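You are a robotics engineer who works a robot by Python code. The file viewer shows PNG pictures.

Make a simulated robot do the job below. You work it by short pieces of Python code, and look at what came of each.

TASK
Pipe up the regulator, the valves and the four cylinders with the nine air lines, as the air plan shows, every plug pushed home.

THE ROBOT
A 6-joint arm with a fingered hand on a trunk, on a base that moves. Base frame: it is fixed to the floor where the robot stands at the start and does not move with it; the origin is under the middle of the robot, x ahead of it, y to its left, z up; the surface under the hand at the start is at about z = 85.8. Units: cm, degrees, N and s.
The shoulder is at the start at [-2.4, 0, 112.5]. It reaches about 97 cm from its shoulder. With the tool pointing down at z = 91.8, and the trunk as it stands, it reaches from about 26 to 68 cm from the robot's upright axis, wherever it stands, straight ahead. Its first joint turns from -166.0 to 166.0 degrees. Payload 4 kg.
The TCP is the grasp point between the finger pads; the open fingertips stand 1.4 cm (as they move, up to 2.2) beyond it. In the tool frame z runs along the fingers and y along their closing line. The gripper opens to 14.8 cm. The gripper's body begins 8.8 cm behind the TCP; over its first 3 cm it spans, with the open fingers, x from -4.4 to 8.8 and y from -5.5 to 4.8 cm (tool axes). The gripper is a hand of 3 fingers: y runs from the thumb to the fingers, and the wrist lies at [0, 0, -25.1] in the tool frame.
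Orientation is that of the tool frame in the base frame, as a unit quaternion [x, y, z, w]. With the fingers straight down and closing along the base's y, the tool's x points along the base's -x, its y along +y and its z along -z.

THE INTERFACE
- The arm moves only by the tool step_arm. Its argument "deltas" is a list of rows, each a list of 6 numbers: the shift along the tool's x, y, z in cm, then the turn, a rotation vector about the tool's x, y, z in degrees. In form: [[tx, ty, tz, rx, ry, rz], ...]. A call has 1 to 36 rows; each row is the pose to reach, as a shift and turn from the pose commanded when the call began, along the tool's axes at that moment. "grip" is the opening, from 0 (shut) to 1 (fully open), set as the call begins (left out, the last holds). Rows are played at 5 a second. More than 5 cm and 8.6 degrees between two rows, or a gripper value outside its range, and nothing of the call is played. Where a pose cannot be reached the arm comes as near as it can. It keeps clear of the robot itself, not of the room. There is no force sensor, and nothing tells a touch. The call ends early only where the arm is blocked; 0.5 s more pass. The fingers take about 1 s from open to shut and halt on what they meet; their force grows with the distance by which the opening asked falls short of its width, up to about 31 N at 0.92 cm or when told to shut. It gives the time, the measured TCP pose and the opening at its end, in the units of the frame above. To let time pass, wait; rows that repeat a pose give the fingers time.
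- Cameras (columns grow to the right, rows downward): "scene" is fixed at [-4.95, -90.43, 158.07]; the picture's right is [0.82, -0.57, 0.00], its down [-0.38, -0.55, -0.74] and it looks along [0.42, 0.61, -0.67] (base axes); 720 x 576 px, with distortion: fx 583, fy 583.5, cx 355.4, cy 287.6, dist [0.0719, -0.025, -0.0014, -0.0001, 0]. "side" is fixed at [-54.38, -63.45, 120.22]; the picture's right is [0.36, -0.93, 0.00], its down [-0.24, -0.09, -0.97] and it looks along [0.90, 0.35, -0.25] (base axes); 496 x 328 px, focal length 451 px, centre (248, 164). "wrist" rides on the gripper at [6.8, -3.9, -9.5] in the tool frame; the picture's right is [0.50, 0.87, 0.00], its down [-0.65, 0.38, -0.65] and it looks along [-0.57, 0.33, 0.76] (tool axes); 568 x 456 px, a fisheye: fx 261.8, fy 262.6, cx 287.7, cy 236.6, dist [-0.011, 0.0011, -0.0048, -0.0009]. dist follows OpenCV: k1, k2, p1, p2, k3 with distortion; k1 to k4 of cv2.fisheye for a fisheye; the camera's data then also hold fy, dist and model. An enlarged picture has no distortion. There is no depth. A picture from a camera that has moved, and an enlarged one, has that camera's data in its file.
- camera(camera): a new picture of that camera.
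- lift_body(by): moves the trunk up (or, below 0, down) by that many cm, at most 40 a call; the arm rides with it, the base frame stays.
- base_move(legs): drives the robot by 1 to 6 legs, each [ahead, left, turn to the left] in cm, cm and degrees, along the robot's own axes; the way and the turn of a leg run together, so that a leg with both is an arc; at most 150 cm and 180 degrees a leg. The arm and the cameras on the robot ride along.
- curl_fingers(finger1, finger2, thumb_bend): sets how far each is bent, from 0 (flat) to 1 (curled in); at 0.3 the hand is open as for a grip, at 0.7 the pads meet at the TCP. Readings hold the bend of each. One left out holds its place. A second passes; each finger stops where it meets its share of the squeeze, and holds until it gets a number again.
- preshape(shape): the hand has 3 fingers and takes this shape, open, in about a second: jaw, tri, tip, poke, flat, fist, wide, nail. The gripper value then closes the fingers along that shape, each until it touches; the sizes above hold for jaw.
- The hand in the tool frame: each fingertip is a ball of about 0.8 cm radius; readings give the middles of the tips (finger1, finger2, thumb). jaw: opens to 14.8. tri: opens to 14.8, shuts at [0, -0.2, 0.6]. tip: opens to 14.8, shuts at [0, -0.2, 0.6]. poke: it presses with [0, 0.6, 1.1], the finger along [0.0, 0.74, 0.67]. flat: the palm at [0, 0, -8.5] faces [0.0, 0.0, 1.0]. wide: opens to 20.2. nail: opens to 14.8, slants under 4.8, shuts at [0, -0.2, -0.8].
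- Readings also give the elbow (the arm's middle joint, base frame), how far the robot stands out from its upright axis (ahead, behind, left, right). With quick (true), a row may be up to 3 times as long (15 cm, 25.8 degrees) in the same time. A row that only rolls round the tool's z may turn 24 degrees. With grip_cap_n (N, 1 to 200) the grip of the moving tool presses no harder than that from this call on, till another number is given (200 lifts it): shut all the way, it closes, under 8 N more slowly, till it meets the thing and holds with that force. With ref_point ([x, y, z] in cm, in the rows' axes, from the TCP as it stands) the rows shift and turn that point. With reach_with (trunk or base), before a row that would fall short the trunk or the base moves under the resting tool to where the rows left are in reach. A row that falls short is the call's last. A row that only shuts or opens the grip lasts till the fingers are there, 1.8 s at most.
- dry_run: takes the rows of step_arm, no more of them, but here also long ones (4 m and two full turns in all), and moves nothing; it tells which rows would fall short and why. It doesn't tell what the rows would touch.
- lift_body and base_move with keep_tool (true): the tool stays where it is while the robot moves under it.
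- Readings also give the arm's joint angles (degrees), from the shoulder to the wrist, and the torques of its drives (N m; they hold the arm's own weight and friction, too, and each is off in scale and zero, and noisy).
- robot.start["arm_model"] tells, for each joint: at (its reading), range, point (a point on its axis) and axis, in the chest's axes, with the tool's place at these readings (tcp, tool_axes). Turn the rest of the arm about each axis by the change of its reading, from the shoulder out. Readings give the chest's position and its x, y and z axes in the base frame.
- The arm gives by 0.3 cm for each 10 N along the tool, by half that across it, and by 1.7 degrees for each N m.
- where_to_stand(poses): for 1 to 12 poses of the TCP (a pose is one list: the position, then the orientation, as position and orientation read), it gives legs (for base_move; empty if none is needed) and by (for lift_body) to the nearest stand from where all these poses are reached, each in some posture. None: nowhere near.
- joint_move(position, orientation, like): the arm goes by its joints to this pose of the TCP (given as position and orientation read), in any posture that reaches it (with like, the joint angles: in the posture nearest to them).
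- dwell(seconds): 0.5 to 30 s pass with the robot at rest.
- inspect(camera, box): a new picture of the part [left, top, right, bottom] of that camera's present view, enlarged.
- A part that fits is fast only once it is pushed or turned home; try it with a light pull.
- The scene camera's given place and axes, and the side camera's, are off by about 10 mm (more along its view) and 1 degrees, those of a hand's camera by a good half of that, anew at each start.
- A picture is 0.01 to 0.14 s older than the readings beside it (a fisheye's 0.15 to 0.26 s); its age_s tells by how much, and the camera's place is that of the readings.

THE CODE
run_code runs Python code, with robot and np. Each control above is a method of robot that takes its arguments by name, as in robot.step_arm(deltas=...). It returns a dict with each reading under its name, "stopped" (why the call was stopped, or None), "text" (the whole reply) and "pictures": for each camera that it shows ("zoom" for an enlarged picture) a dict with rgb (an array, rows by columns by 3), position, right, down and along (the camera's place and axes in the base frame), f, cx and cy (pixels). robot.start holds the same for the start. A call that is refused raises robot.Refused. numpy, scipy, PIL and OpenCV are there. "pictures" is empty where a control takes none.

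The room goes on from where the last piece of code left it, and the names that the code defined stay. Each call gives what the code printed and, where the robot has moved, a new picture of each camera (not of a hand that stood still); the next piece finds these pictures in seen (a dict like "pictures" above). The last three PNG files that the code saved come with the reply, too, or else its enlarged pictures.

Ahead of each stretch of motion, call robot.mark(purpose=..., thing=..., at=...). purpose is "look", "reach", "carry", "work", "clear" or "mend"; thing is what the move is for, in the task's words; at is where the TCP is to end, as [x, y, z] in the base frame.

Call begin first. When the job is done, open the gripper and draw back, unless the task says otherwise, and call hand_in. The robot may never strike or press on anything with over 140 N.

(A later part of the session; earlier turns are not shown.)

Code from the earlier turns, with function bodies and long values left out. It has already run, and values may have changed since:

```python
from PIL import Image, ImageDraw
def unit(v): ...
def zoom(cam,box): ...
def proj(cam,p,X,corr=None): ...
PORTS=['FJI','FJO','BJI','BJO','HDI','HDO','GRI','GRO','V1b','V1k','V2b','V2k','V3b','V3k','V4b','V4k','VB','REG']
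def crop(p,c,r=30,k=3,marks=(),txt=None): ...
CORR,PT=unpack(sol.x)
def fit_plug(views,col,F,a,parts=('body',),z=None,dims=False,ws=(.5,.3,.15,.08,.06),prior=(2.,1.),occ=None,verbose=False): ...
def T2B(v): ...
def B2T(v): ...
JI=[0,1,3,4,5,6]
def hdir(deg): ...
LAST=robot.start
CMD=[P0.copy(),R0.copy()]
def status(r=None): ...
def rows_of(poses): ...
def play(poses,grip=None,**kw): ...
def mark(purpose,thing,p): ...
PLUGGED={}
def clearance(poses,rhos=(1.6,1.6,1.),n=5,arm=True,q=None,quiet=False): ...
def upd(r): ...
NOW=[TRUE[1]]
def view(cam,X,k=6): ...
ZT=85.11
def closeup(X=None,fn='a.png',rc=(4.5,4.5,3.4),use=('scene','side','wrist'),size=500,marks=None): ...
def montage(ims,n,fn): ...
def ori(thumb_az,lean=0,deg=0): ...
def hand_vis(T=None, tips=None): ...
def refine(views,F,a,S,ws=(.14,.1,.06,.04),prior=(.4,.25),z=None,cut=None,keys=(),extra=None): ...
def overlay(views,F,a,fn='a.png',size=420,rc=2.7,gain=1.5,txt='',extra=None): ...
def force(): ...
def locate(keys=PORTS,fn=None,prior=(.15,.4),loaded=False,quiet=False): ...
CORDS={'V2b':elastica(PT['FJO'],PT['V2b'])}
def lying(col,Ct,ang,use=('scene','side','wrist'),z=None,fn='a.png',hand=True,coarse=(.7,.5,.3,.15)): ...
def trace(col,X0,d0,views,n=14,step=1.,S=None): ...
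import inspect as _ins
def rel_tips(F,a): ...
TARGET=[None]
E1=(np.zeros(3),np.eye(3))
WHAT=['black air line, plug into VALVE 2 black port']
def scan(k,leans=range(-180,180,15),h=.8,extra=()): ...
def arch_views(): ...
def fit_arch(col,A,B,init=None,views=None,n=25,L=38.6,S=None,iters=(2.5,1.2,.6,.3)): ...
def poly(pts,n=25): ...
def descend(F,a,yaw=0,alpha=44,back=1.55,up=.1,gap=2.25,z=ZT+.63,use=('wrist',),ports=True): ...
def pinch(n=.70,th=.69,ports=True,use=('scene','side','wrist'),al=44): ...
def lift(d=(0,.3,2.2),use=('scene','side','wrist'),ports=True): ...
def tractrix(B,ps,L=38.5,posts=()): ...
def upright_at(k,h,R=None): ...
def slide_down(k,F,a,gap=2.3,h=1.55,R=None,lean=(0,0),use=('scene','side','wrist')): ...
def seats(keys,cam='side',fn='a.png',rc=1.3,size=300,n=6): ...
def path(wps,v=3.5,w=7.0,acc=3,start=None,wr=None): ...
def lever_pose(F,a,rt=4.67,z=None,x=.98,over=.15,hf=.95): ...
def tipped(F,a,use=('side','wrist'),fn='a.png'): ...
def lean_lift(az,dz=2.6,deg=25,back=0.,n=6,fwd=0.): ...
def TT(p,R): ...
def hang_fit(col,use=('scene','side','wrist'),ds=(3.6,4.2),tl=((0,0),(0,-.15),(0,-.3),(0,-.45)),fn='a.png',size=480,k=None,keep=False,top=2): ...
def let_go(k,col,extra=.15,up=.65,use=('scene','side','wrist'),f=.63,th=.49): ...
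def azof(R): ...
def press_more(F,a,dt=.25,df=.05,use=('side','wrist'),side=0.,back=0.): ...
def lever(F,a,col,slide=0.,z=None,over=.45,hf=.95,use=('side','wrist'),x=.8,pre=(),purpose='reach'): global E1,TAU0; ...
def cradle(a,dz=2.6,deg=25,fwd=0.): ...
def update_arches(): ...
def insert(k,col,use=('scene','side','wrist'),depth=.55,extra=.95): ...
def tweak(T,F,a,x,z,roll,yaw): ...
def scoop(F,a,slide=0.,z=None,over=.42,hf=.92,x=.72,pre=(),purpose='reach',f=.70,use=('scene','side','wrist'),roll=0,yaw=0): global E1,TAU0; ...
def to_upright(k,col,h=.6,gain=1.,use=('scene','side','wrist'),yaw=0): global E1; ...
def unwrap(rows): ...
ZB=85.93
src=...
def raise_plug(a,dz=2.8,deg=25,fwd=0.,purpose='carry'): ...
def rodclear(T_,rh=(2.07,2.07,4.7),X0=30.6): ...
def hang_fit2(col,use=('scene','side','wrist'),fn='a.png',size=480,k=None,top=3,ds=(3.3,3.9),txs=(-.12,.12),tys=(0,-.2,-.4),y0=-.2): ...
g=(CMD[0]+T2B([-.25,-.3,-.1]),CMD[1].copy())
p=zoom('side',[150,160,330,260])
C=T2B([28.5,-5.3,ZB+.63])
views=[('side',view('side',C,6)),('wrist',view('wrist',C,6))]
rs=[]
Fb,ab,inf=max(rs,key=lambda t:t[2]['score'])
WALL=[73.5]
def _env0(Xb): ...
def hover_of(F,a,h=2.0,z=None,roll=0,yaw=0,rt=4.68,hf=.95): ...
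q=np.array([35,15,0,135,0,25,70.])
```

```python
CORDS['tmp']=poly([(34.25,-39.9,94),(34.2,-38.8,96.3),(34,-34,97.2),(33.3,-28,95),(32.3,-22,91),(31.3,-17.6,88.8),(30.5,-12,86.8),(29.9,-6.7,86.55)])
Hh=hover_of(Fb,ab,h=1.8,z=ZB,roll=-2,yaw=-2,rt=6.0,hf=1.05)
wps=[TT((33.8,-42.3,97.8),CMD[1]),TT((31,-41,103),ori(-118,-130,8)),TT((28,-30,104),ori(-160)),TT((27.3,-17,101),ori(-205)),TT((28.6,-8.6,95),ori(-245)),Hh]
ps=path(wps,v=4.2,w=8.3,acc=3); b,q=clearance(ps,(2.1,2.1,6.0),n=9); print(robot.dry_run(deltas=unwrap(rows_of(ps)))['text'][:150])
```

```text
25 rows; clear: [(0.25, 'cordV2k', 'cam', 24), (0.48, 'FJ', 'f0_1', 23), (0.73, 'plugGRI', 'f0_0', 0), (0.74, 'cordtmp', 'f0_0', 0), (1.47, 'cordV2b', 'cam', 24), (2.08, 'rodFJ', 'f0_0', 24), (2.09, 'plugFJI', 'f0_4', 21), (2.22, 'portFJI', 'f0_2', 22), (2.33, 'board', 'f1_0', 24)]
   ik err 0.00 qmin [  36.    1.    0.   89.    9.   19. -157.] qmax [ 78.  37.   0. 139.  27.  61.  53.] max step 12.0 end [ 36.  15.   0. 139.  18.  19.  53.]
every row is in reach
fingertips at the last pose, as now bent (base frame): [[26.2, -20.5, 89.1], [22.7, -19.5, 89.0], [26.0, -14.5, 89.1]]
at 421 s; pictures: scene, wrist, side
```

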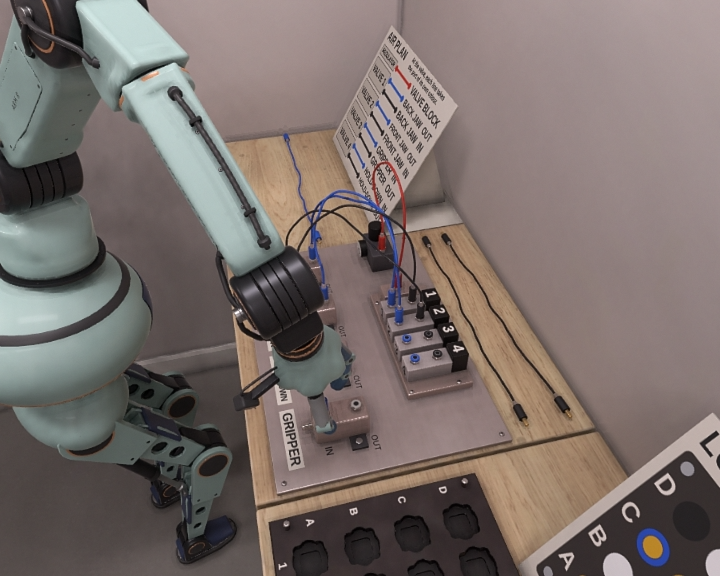

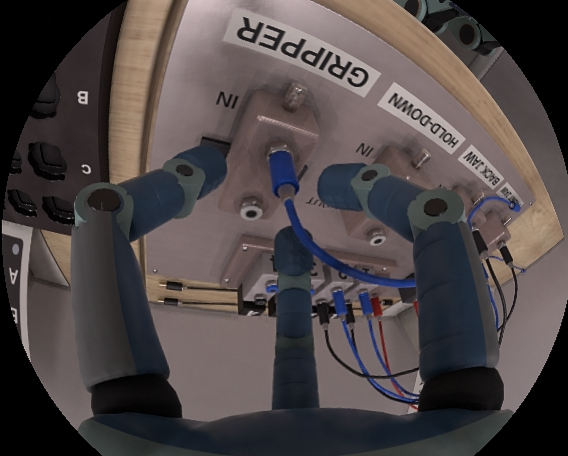

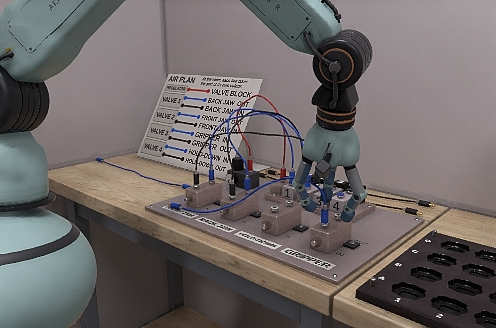

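```python
Hh=hover_of(Fb,ab,h=2.8,z=ZB,roll=-2,yaw=-2,rt=6.0,hf=1.05); wps[-1]=Hh; ps=path(wps,v=4.2,w=8.3,acc=3)
WHAT[0]='second plug of the blue line from GRIPPER IN'; mark('reach',WHAT[0],Hh[0]); upd(robot.curl_fingers(thumb_bend=.42))
r=play(ps+[Hh]*2); status(); TARGET[0]=None; locate()
Fb,ab=lying('b',B2T(Fb-ab*1.2)[:2],97.7,z=ZB+.63,fn='a.png',coarse=(.25,.15)); rel_tips(Fb,ab)
p=zoom('side',[140,110,280,220]); Image.fromarray(p['rgb']).resize((1120,880),Image.BICUBIC).save('b.png')
```

```text
t 427.6 stopped None TCP(table) [29.88 -8.85 90.69] err [-0.05 -0.13 -0.05] [-0.    0.    0.04] gap 5.74 bend [0.63, 0.63, 0.43]
   tips [[1.78, 1.1, 0.59], [-1.82, 1.12, 0.59], [-0.06, -6.04, 0.56]] q [36.8, 13.6, 0.0, 138.9, 17.0, 20.5, 53.0] tau [0.21, -12.83, 0.02, -2.0, 0.08, -0.12, -0.03]
located by 3 ports: true-cmd [-0.13  0.02  0.06] [ 0.07 -0.29  0.06] res 0.7
front [29.37 -3.39 86.59] dir 97.7 [60, 19, 4, 61, 22, 6, 64, 35, 13] score 154
tips along [-6.47 -6.36  0.73] side [ 1.46 -2.13 -0.13] up [3.67 3.52 3.71] z [90.26 90.12 90.3 ]
at 428 s; pictures: scene, wrist, side, a.png, b.png
```

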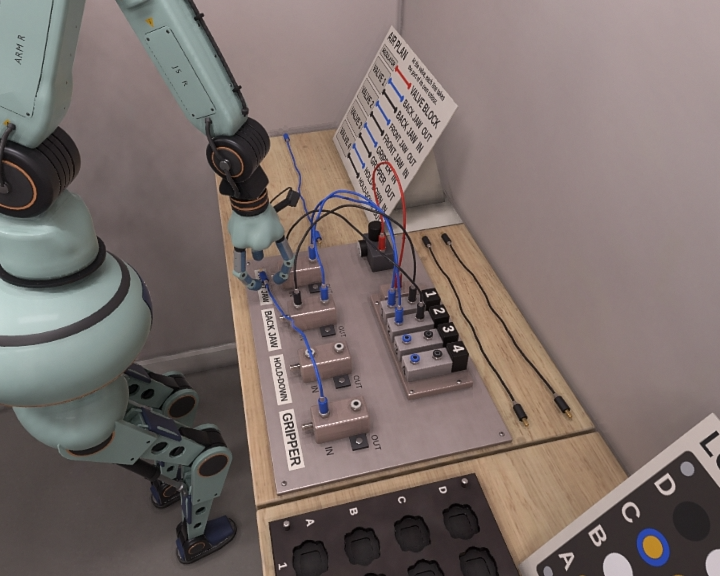

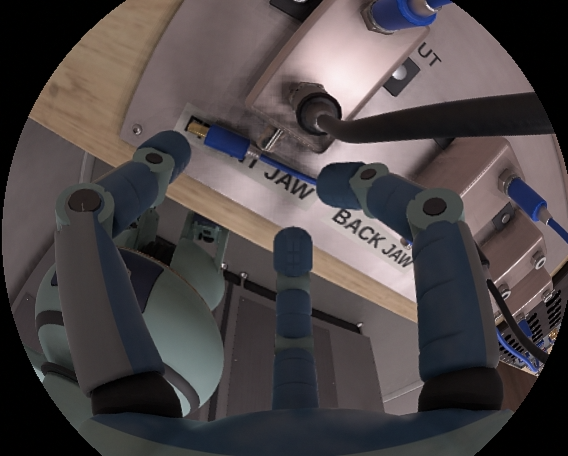

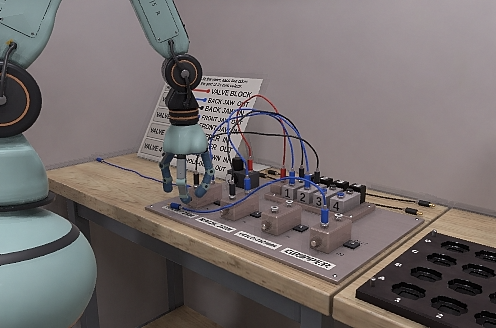

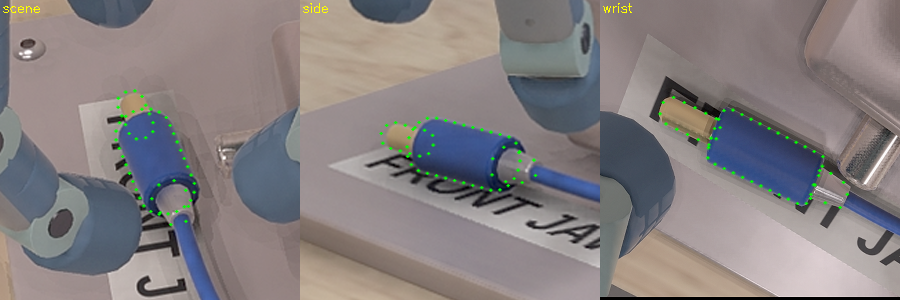

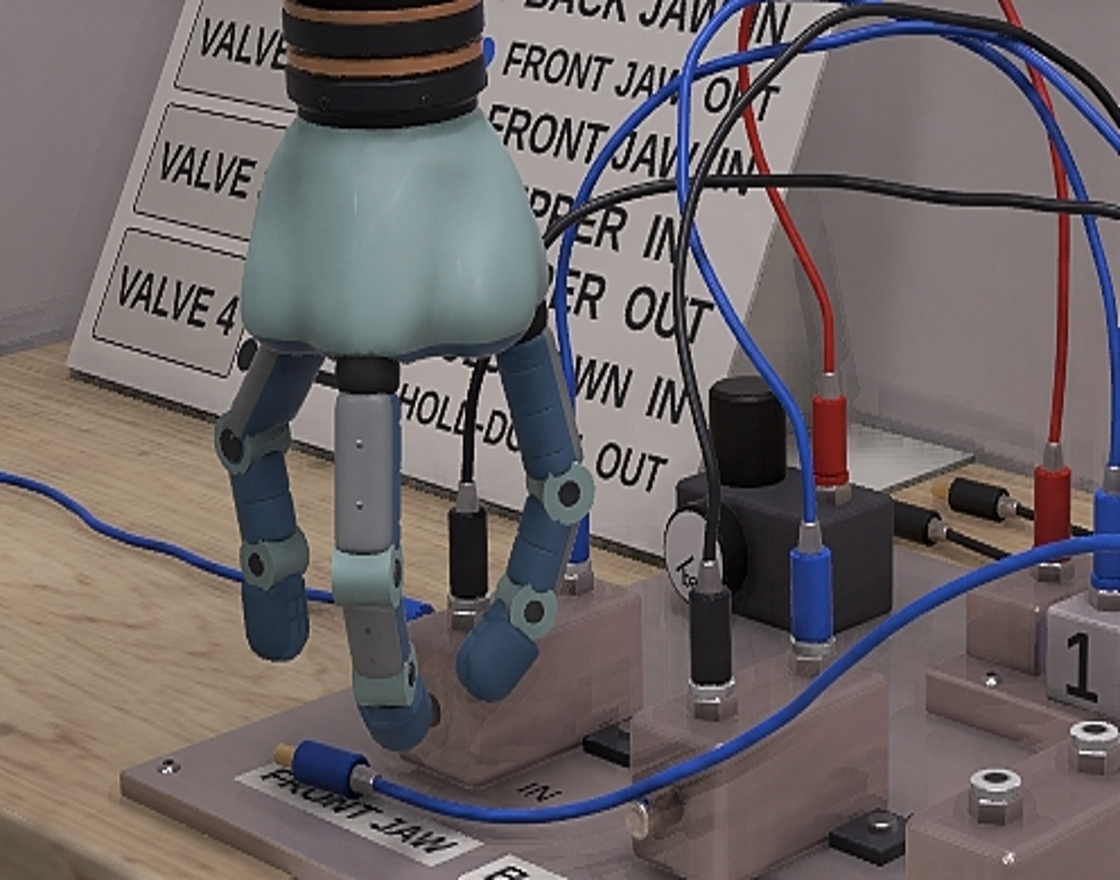

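```python
views=[(cam,view(cam,Fb-ab*6.5,6)) for cam in('scene','side')]; P=trace('b',Fb-ab*3.3,-ab,views,n=7); print(B2T(P).round(2))
T_=hover_of(Fb,ab,h=-.4,z=ZB,roll=-2,yaw=-2,rt=6.04,hf=1.05); tp=T_[0]+np.array(LAST['fingertips'])@T_[1].T; print(B2T(tp).round(2)); CORDS['tmp'][-8:]=P[::-1]; clearance([T_],(2.1,2.1,6.04),n=6)
ims=[crop(p,proj(cam,p,Fb-ab*6)[0],r=170,k=2,marks=[(proj(cam,p,P),(0,255,0)),(proj(cam,p,tp),(255,0,0))]) for cam,p in views]; montage(ims,2,'a.png')
```

```text
[[ 29.82  -6.66  86.59]
 [ 29.95  -7.65  86.54]
 [ 30.04  -8.65  86.54]
 [ 30.22  -9.63  86.55]
 [ 30.4  -10.62  86.6 ]
 [ 30.63 -11.58  86.7 ]
 [ 30.82 -12.56  86.84]
 [ 30.99 -13.51  87.09]]
[[31.76 -9.58 87.  ]
 [28.18 -9.96 86.87]
 [29.21 -2.66 87.04]]
1 rows; clear: [(0.13, 'board', 'f1_0', 0), (0.22, 'cordV2k', 'cam', 0), (0.48, 'FJ', 'f0_0', 0), (0.64, 'cordtmp', 'f0_0', 0), (0.95, 'table', 'f1_0', 0), (1.25, 'cordV2b', 'cam', 0)]
   ik err 0.00 qmin [ 36.  19.   0. 139.  22.  15.  48.] qmax [ 36.  19.   0. 139.  22.  15.  48.] max step 0 end [ 36.  19.   0. 139.  22.  15.  48.]
at 428 s; pictures: a.png
```

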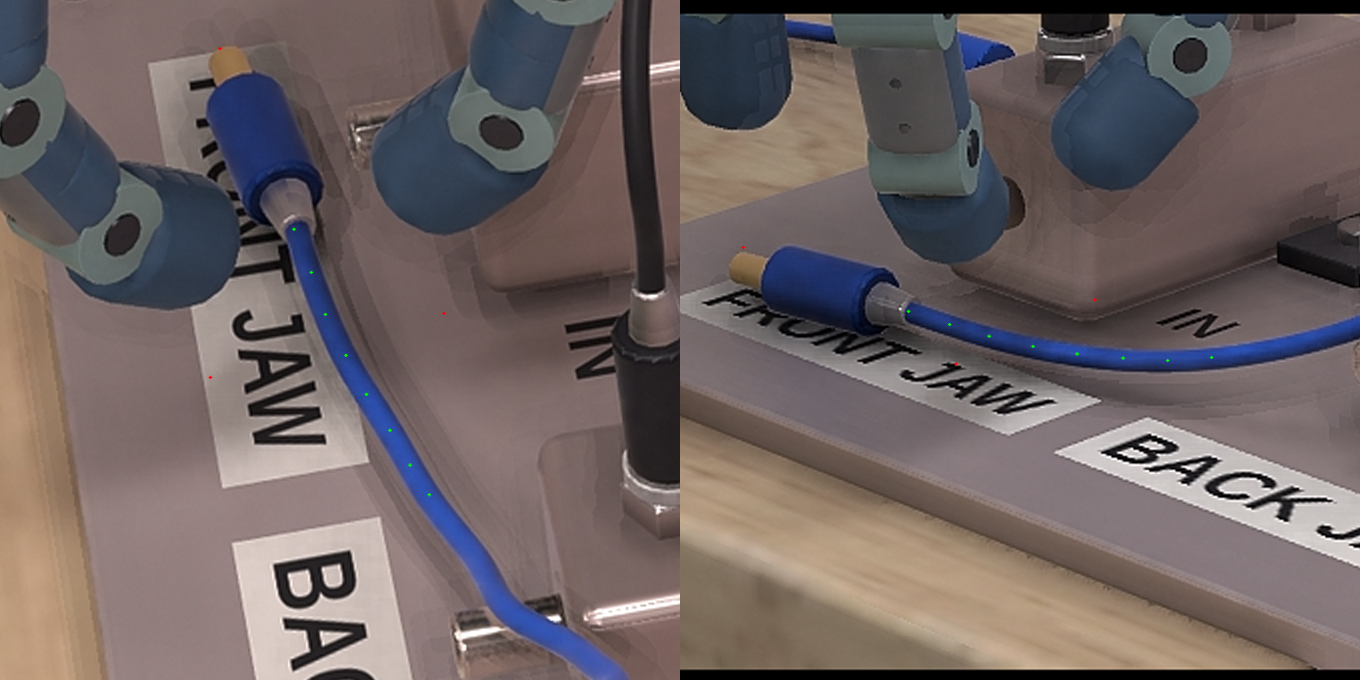

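```python
F,a=scoop(Fb,ab,z=ZB,over=.42,hf=1.05,roll=-2,yaw=-2,x=.75)
```

```text
pressed [[1.78, 1.1, 0.59], [-1.82, 1.12, 0.59], [-0.03, -6.19, 0.63]]
force [2.  3.9 2.2] [[0.68, 0.27, 0.6], [-0.62, 0.34, 0.6], [-0.08, -6.09, 0.5]]
  86 [51, 0, 0, 48, 5, 0, 56, 0, 9] [29.59 -3.22 86.44] pitch 15.3
tips along [-5.66 -5.68  0.47] side [ 0.39 -0.91 -0.15] up [-1.11 -1.16  0.64] z [86.86 86.82 86.94]
at 430 s; pictures: scene, wrist, side, a.png
```

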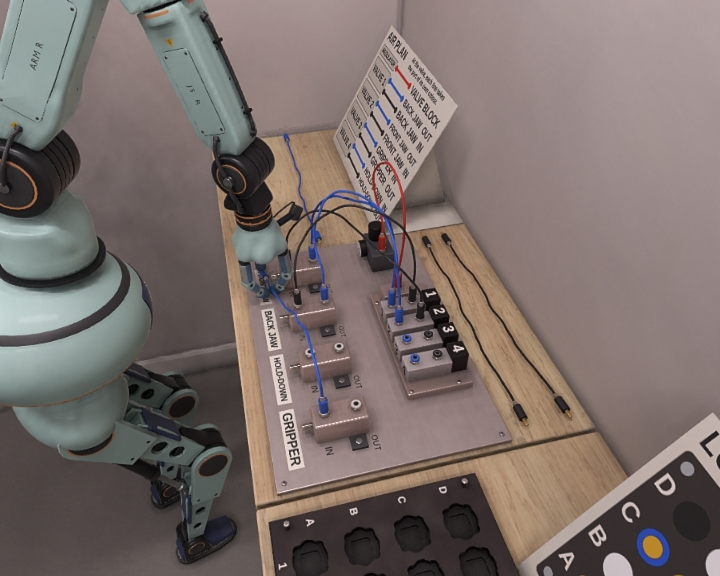

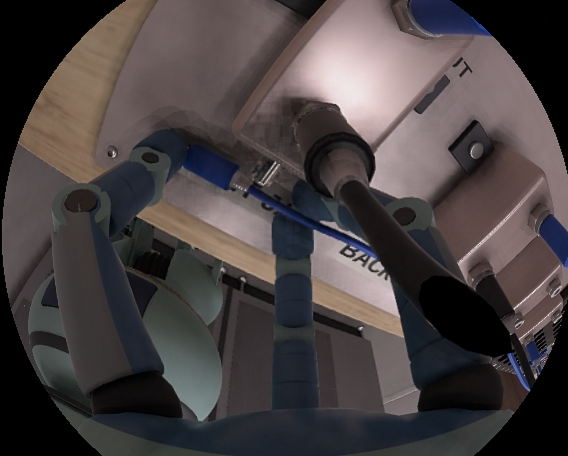

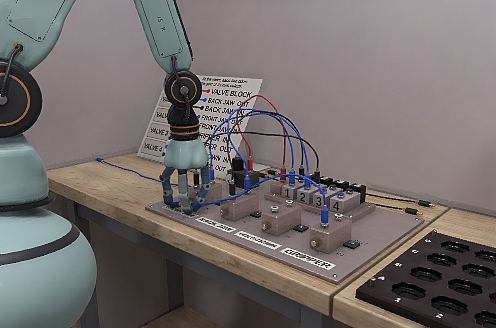

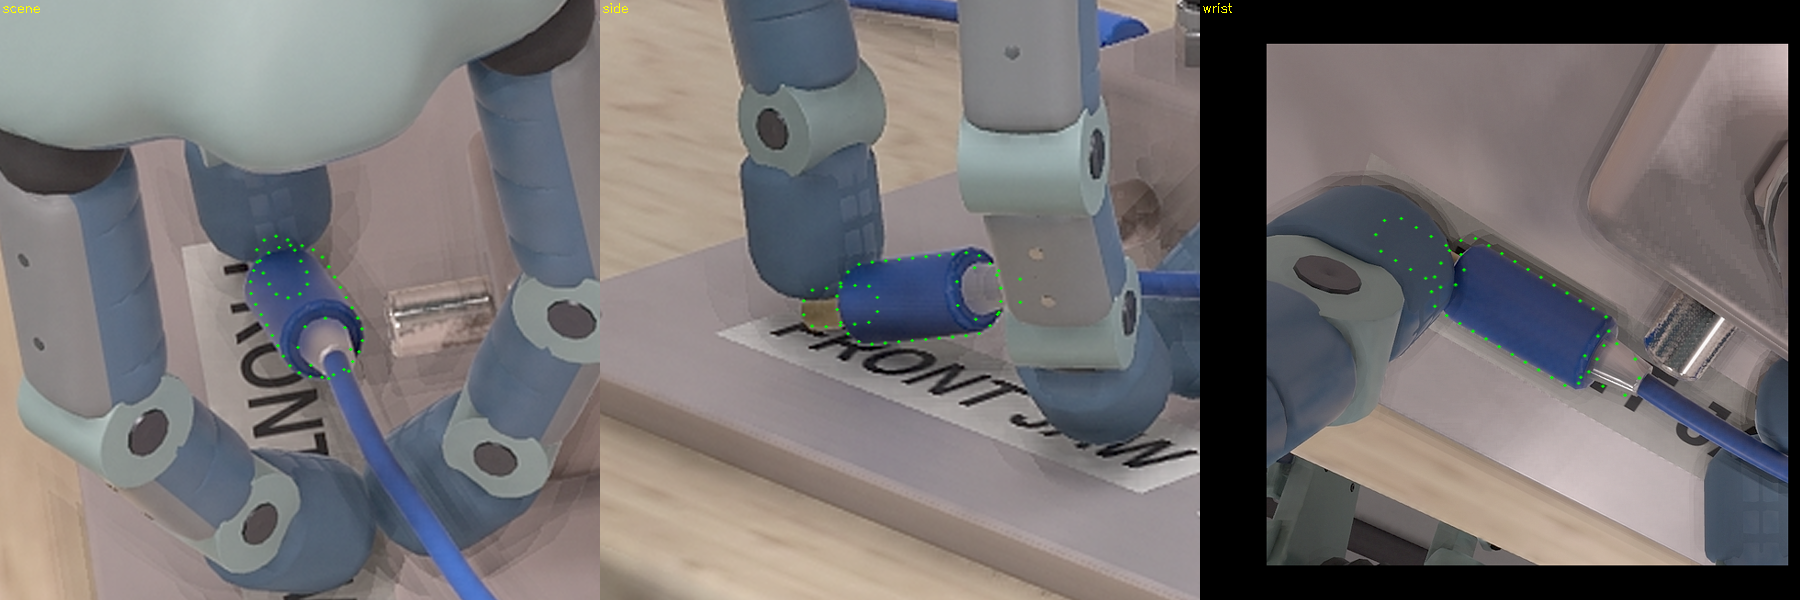

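```python
upd(robot.curl_fingers(thumb_bend=.5)); print(LAST['fingertips'],force()); F,a=tipped(F-unit(a*[1,1,0])*1.4,a,('scene','side','wrist'))
```

```text
[[0.73, 0.31, 0.6], [-0.7, 0.22, 0.59], [0.06, -3.57, 0.51]] [1.1 2.4 2.1]
  46 [29, 0, 0, 21, 12, 0, 22, 15, 6] [29.68 -4.38 86.44] pitch 7.3
tips along [-4.58 -4.57 -0.78] side [ 0.95 -0.48  0.05] up [-0.16 -0.2   0.39] z [86.87 86.83 86.93]
at 432 s; pictures: scene, wrist, side, a.png
```

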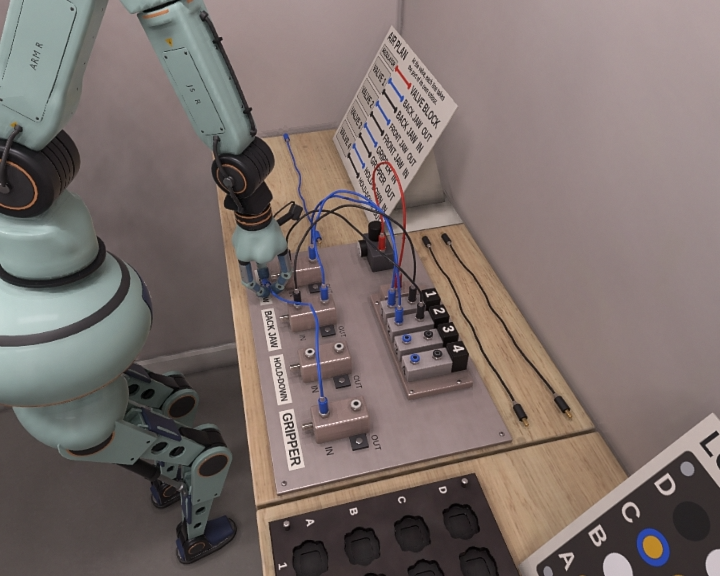

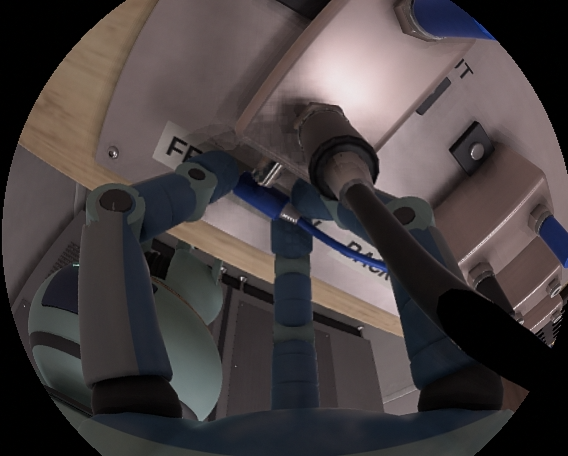

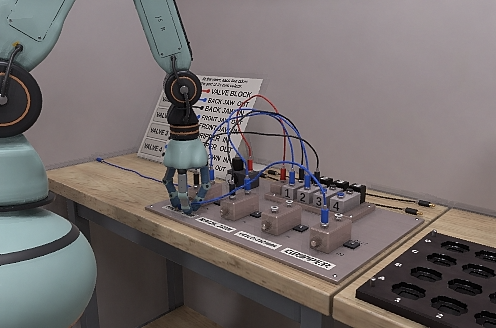

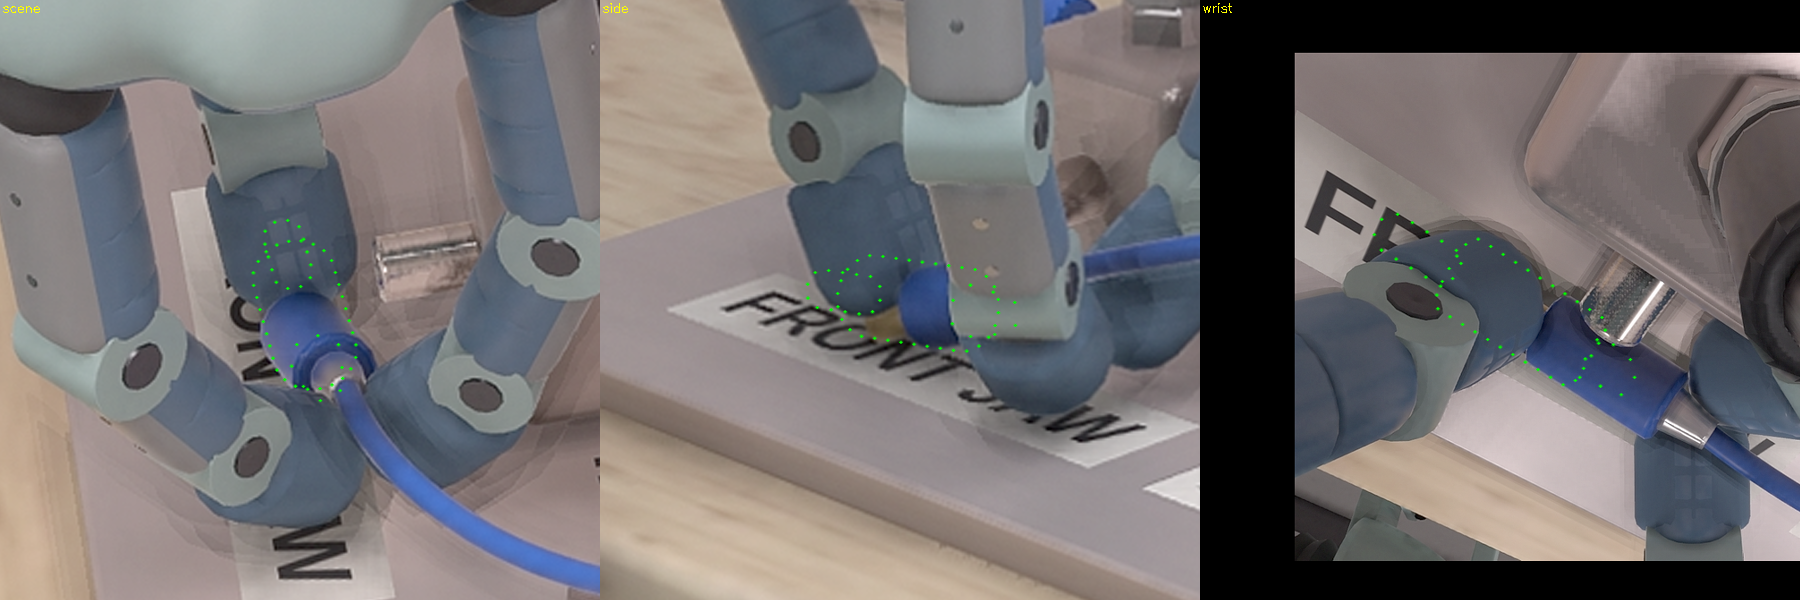

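```python
import inspect as _i
from PIL import Image
status()
pc=robot.camera(camera='scene')['pictures']['scene']['rgb']; Image.fromarray(pc).resize((1080,864)).save('s.png')
pw=robot.camera(camera='wrist')['pictures']['wrist']['rgb']; Image.fromarray(pw).resize((1136,912)).save('w.png')
closeup(NOW[0][0]+NOW[0][1][:,2]*1.0,rc=(5,5,4.5))
print(list(CORDS), PLUGGED, WHAT, E1)
```

```text
t 431.7 stopped None TCP(table) [30.02 -8.69 87.53] err [-0.01 -0.01  0.03] [ 0.43 -0.16  0.16] gap 2.48 bend [0.7, 0.7, 0.55]
   tips [[0.73, 0.31, 0.6], [-0.7, 0.22, 0.59], [0.06, -3.57, 0.51]] q [35.7, 19.0, 0.0, 138.8, 21.3, 15.4, 49.4] tau [0.49, -12.27, -0.25, -1.0, -0.07, -0.26, -0.01]
['V2b', 'V2k', 'V1b', 'V1k', 'VB', 'tmp'] {'FJO': 'b', 'V2b': 'b', 'FJI': 'k', 'V2k': 'k', 'BJO': 'b', 'V1b': 'b', 'BJI': 'k', 'V1k': 'k', 'REG': 'r', 'VB': 'r', 'GRI': 'b'} ['second plug of the blue line from GRIPPER IN'] (array([-0.118,  0.068,  0.059]), array([[ 1.   , -0.001, -0.005],
       [ 0.001,  1.   ,  0.001],
       [ 0.005, -0.001,  1.   ]]))
at 432 s; pictures: s.png, w.png, a.png
```

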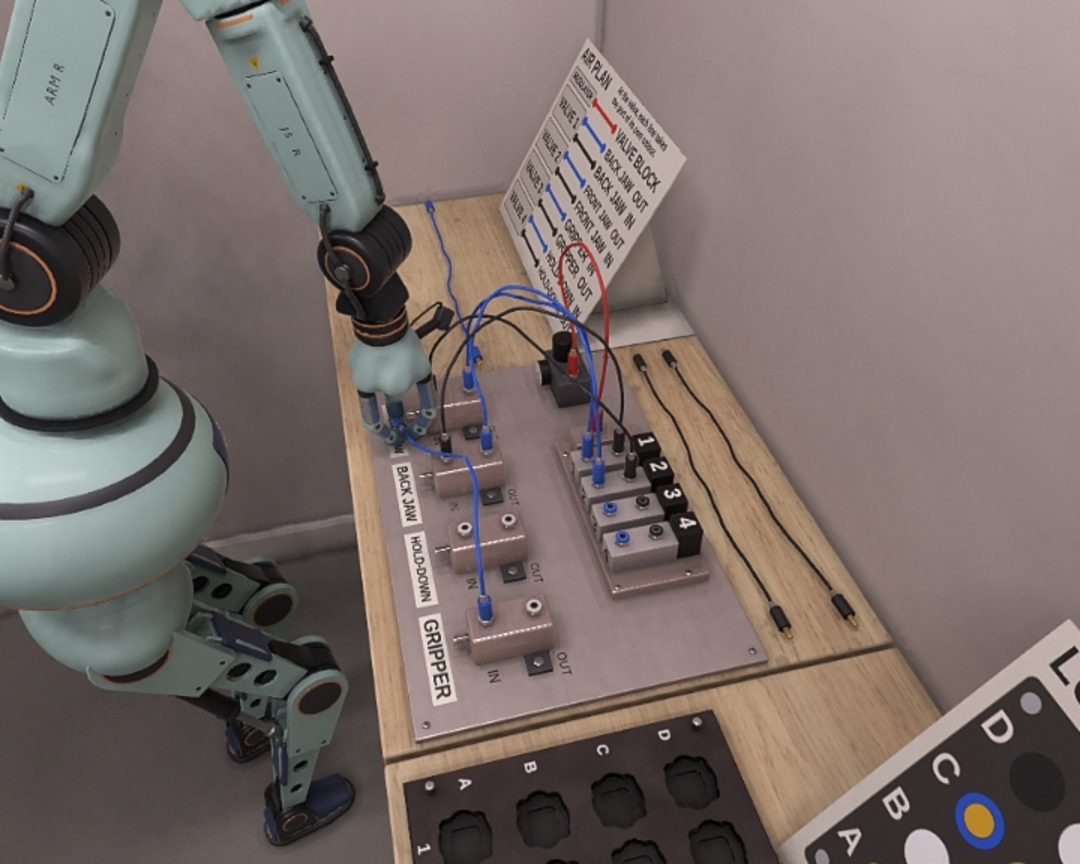

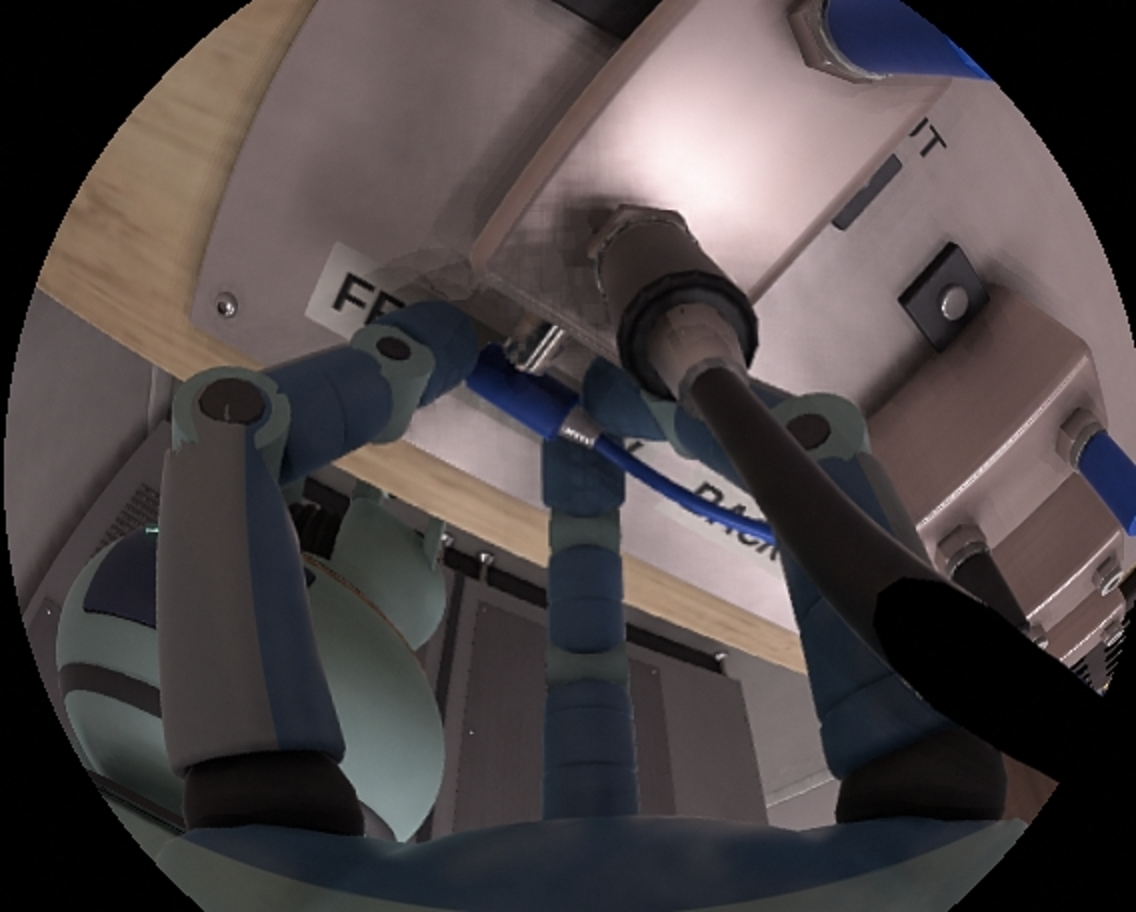

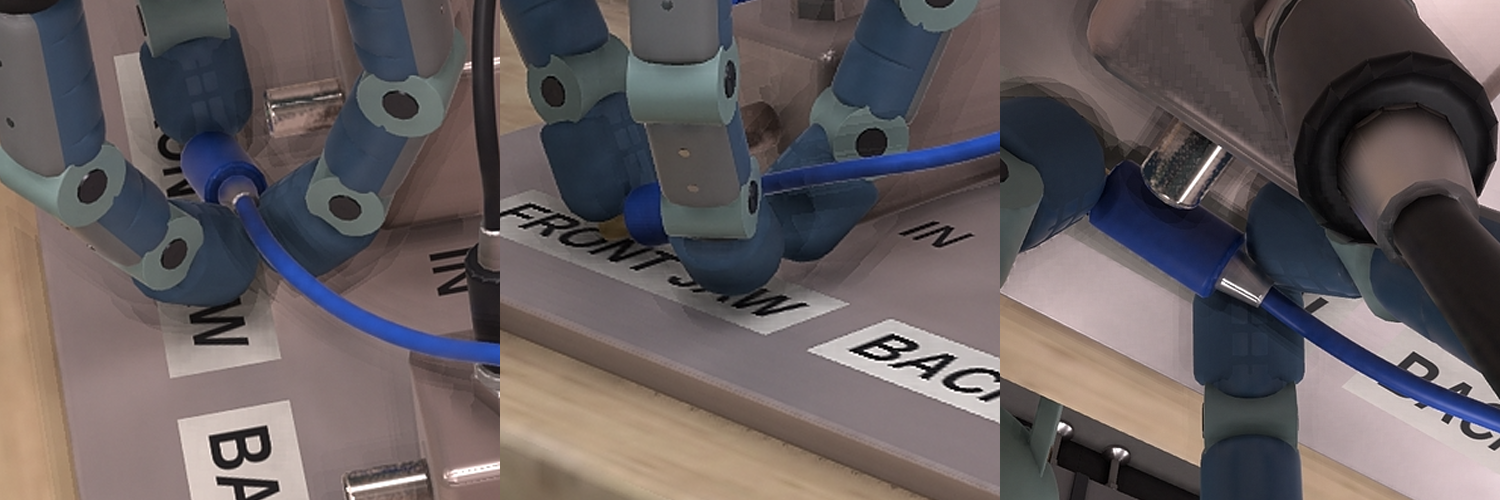

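```python
CORDS.pop('tmp',None)
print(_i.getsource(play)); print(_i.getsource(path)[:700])
p0,R0=CMD[0].copy(),CMD[1].copy()
g=(p0+T2B([-.6,.2,0])-T2B([0,0,0])+[0,0,4.6],R0)
ps=path([g],v=1.2,acc=2)
print([B2T(p).round(2) for p,_ in ps])
clearance(ps,(.9,.9,3.5),n=6)
```

```text
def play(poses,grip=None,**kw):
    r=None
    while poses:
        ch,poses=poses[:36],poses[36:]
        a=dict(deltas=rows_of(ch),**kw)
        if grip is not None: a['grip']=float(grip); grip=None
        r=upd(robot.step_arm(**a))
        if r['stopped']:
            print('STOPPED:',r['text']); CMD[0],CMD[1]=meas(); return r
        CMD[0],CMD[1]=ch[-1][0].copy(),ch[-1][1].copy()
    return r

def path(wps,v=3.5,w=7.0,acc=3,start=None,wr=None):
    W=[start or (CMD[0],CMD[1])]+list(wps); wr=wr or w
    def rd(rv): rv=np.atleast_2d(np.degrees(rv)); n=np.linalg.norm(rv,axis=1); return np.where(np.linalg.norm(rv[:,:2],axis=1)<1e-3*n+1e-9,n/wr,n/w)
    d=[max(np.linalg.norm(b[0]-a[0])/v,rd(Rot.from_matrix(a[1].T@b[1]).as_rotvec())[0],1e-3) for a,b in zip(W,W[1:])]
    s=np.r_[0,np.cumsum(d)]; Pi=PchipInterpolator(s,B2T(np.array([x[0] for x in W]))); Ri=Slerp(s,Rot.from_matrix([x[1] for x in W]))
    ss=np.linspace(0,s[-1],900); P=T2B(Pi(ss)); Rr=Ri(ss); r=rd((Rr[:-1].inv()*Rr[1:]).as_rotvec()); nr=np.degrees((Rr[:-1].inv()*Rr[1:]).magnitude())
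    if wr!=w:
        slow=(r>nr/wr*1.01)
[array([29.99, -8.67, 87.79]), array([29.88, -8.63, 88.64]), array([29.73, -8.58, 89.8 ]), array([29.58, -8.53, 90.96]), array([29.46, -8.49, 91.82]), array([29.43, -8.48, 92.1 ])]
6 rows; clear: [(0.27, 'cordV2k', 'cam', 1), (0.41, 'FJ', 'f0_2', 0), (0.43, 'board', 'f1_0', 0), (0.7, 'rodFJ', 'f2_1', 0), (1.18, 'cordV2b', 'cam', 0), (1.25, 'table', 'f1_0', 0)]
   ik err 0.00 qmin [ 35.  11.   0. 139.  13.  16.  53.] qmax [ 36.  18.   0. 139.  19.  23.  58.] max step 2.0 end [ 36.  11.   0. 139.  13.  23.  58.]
at 432 s; pictures: none, as the robot has not moved
```

```python
mark('carry',WHAT[0],g[0]); play(ps+ps[-1:]); NOW[0]=(CMD[0]+E1[0],E1[1]@CMD[1]); status(); closeup(NOW[0][0]+NOW[0][1][:,2]*1.5,rc=(5,5,4.5))
```

```text
t 433.2 stopped None TCP(table) [29.35 -8.7  91.95] err [-0.08 -0.22 -0.15] [ 0.19 -0.11  0.05] gap 2.39 bend [0.7, 0.69, 0.56]
   tips [[0.65, 0.5, 0.62], [-0.81, 0.49, 0.56], [-0.06, -3.45, 0.66]] q [36.5, 10.8, 0.0, 139.4, 14.0, 22.5, 56.3] tau [0.3, -11.52, -0.52, -2.29, -0.03, -0.05, 0.04]
at 433 s; pictures: scene, wrist, side, a.png
```

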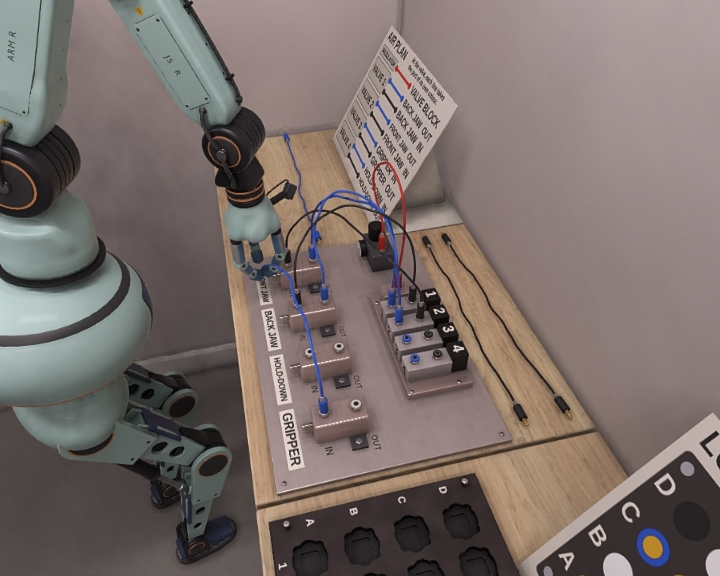

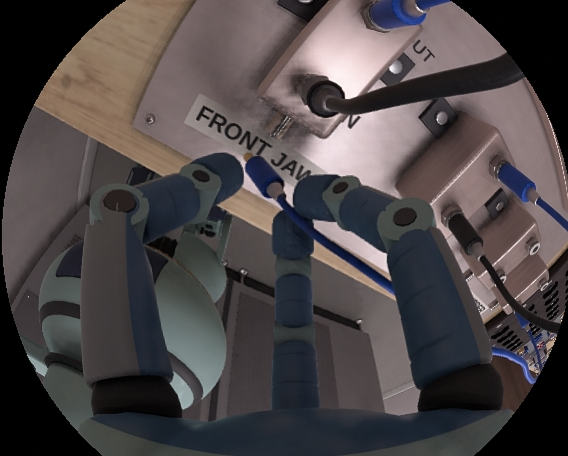

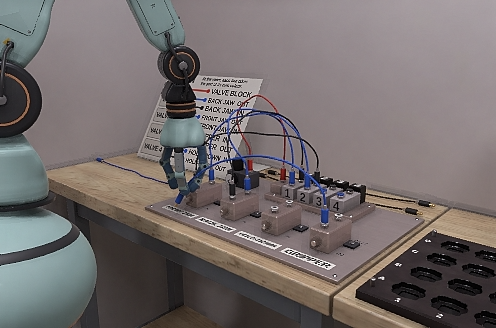

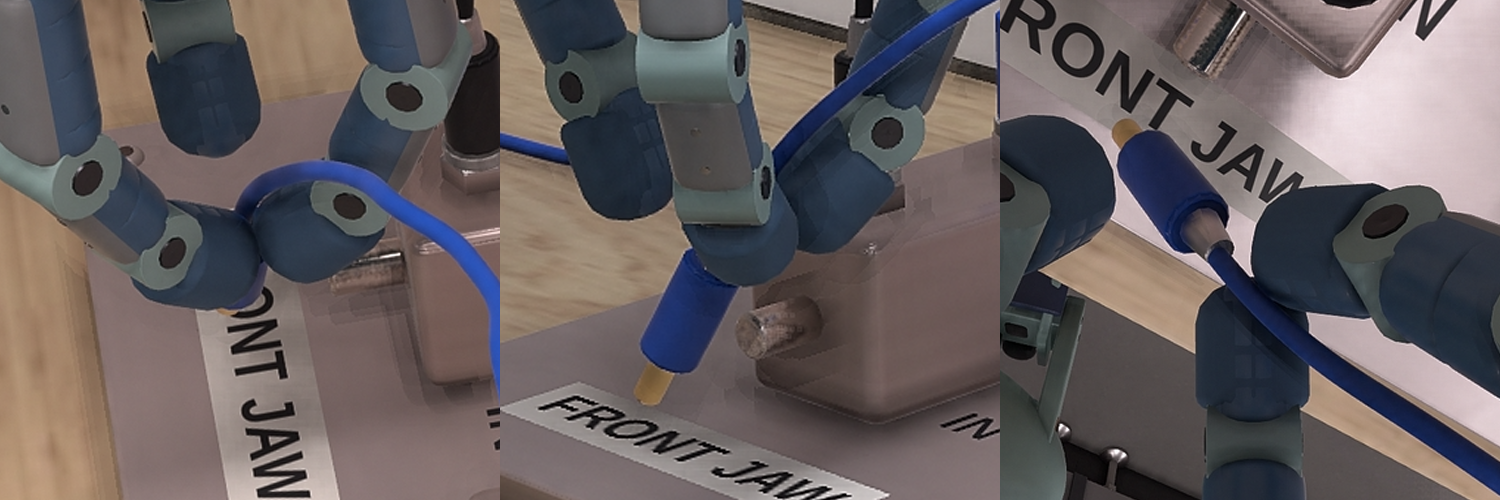

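```python
upd(robot.curl_fingers(thumb_bend=.697)); status(); closeup(NOW[0][0]+NOW[0][1][:,2]*2.0,rc=(5,5,4.5),fn='b.png')
TARGET[0]=None; locate(); F,a=hang_fit2('b',ds=(3.6,4.2,4.8))
```

```text
t 434.3 stopped None TCP(table) [29.36 -8.7  91.94] err [-0.07 -0.22 -0.16] [ 0.3  -0.08  0.05] gap 0.22 bend [0.7, 0.69, 0.69]
   tips [[0.8, 0.42, 0.53], [-0.69, 0.48, 0.68], [-0.06, -1.12, 0.62]] q [36.5, 10.8, 0.0, 139.4, 14.0, 22.5, 56.3] tau [0.03, -11.82, -0.06, -1.92, 0.04, -0.13, -0.08]
located by 2 ports: true-cmd [-0.02 -0.15  0.02] [ 0.23 -0.39  0.08] res 0.3
  104 [40, 18, 0, 61, 29, 0, 12, 10, 0] tip [28.53 -7.43 86.45] axis [-0.16   0.216 -0.963] F [-0.76 -0.99  4.51] [-0.17 -0.23  0.96]
  103 [40, 18, 0, 61, 29, 0, 12, 10, 0] tip [28.53 -7.43 86.45] axis [-0.16   0.217 -0.963] F [-0.76 -0.99  4.51] [-0.17 -0.23  0.96]
  98 [40, 18, 0, 60, 29, 0, 22, 9, 0] tip [28.57 -7.49 86.46] axis [-0.143  0.183 -0.973] F [-0.74 -0.97  4.48] [-0.16 -0.19  0.97]
at 434 s; pictures: scene, wrist, side, b.png, a.png
```

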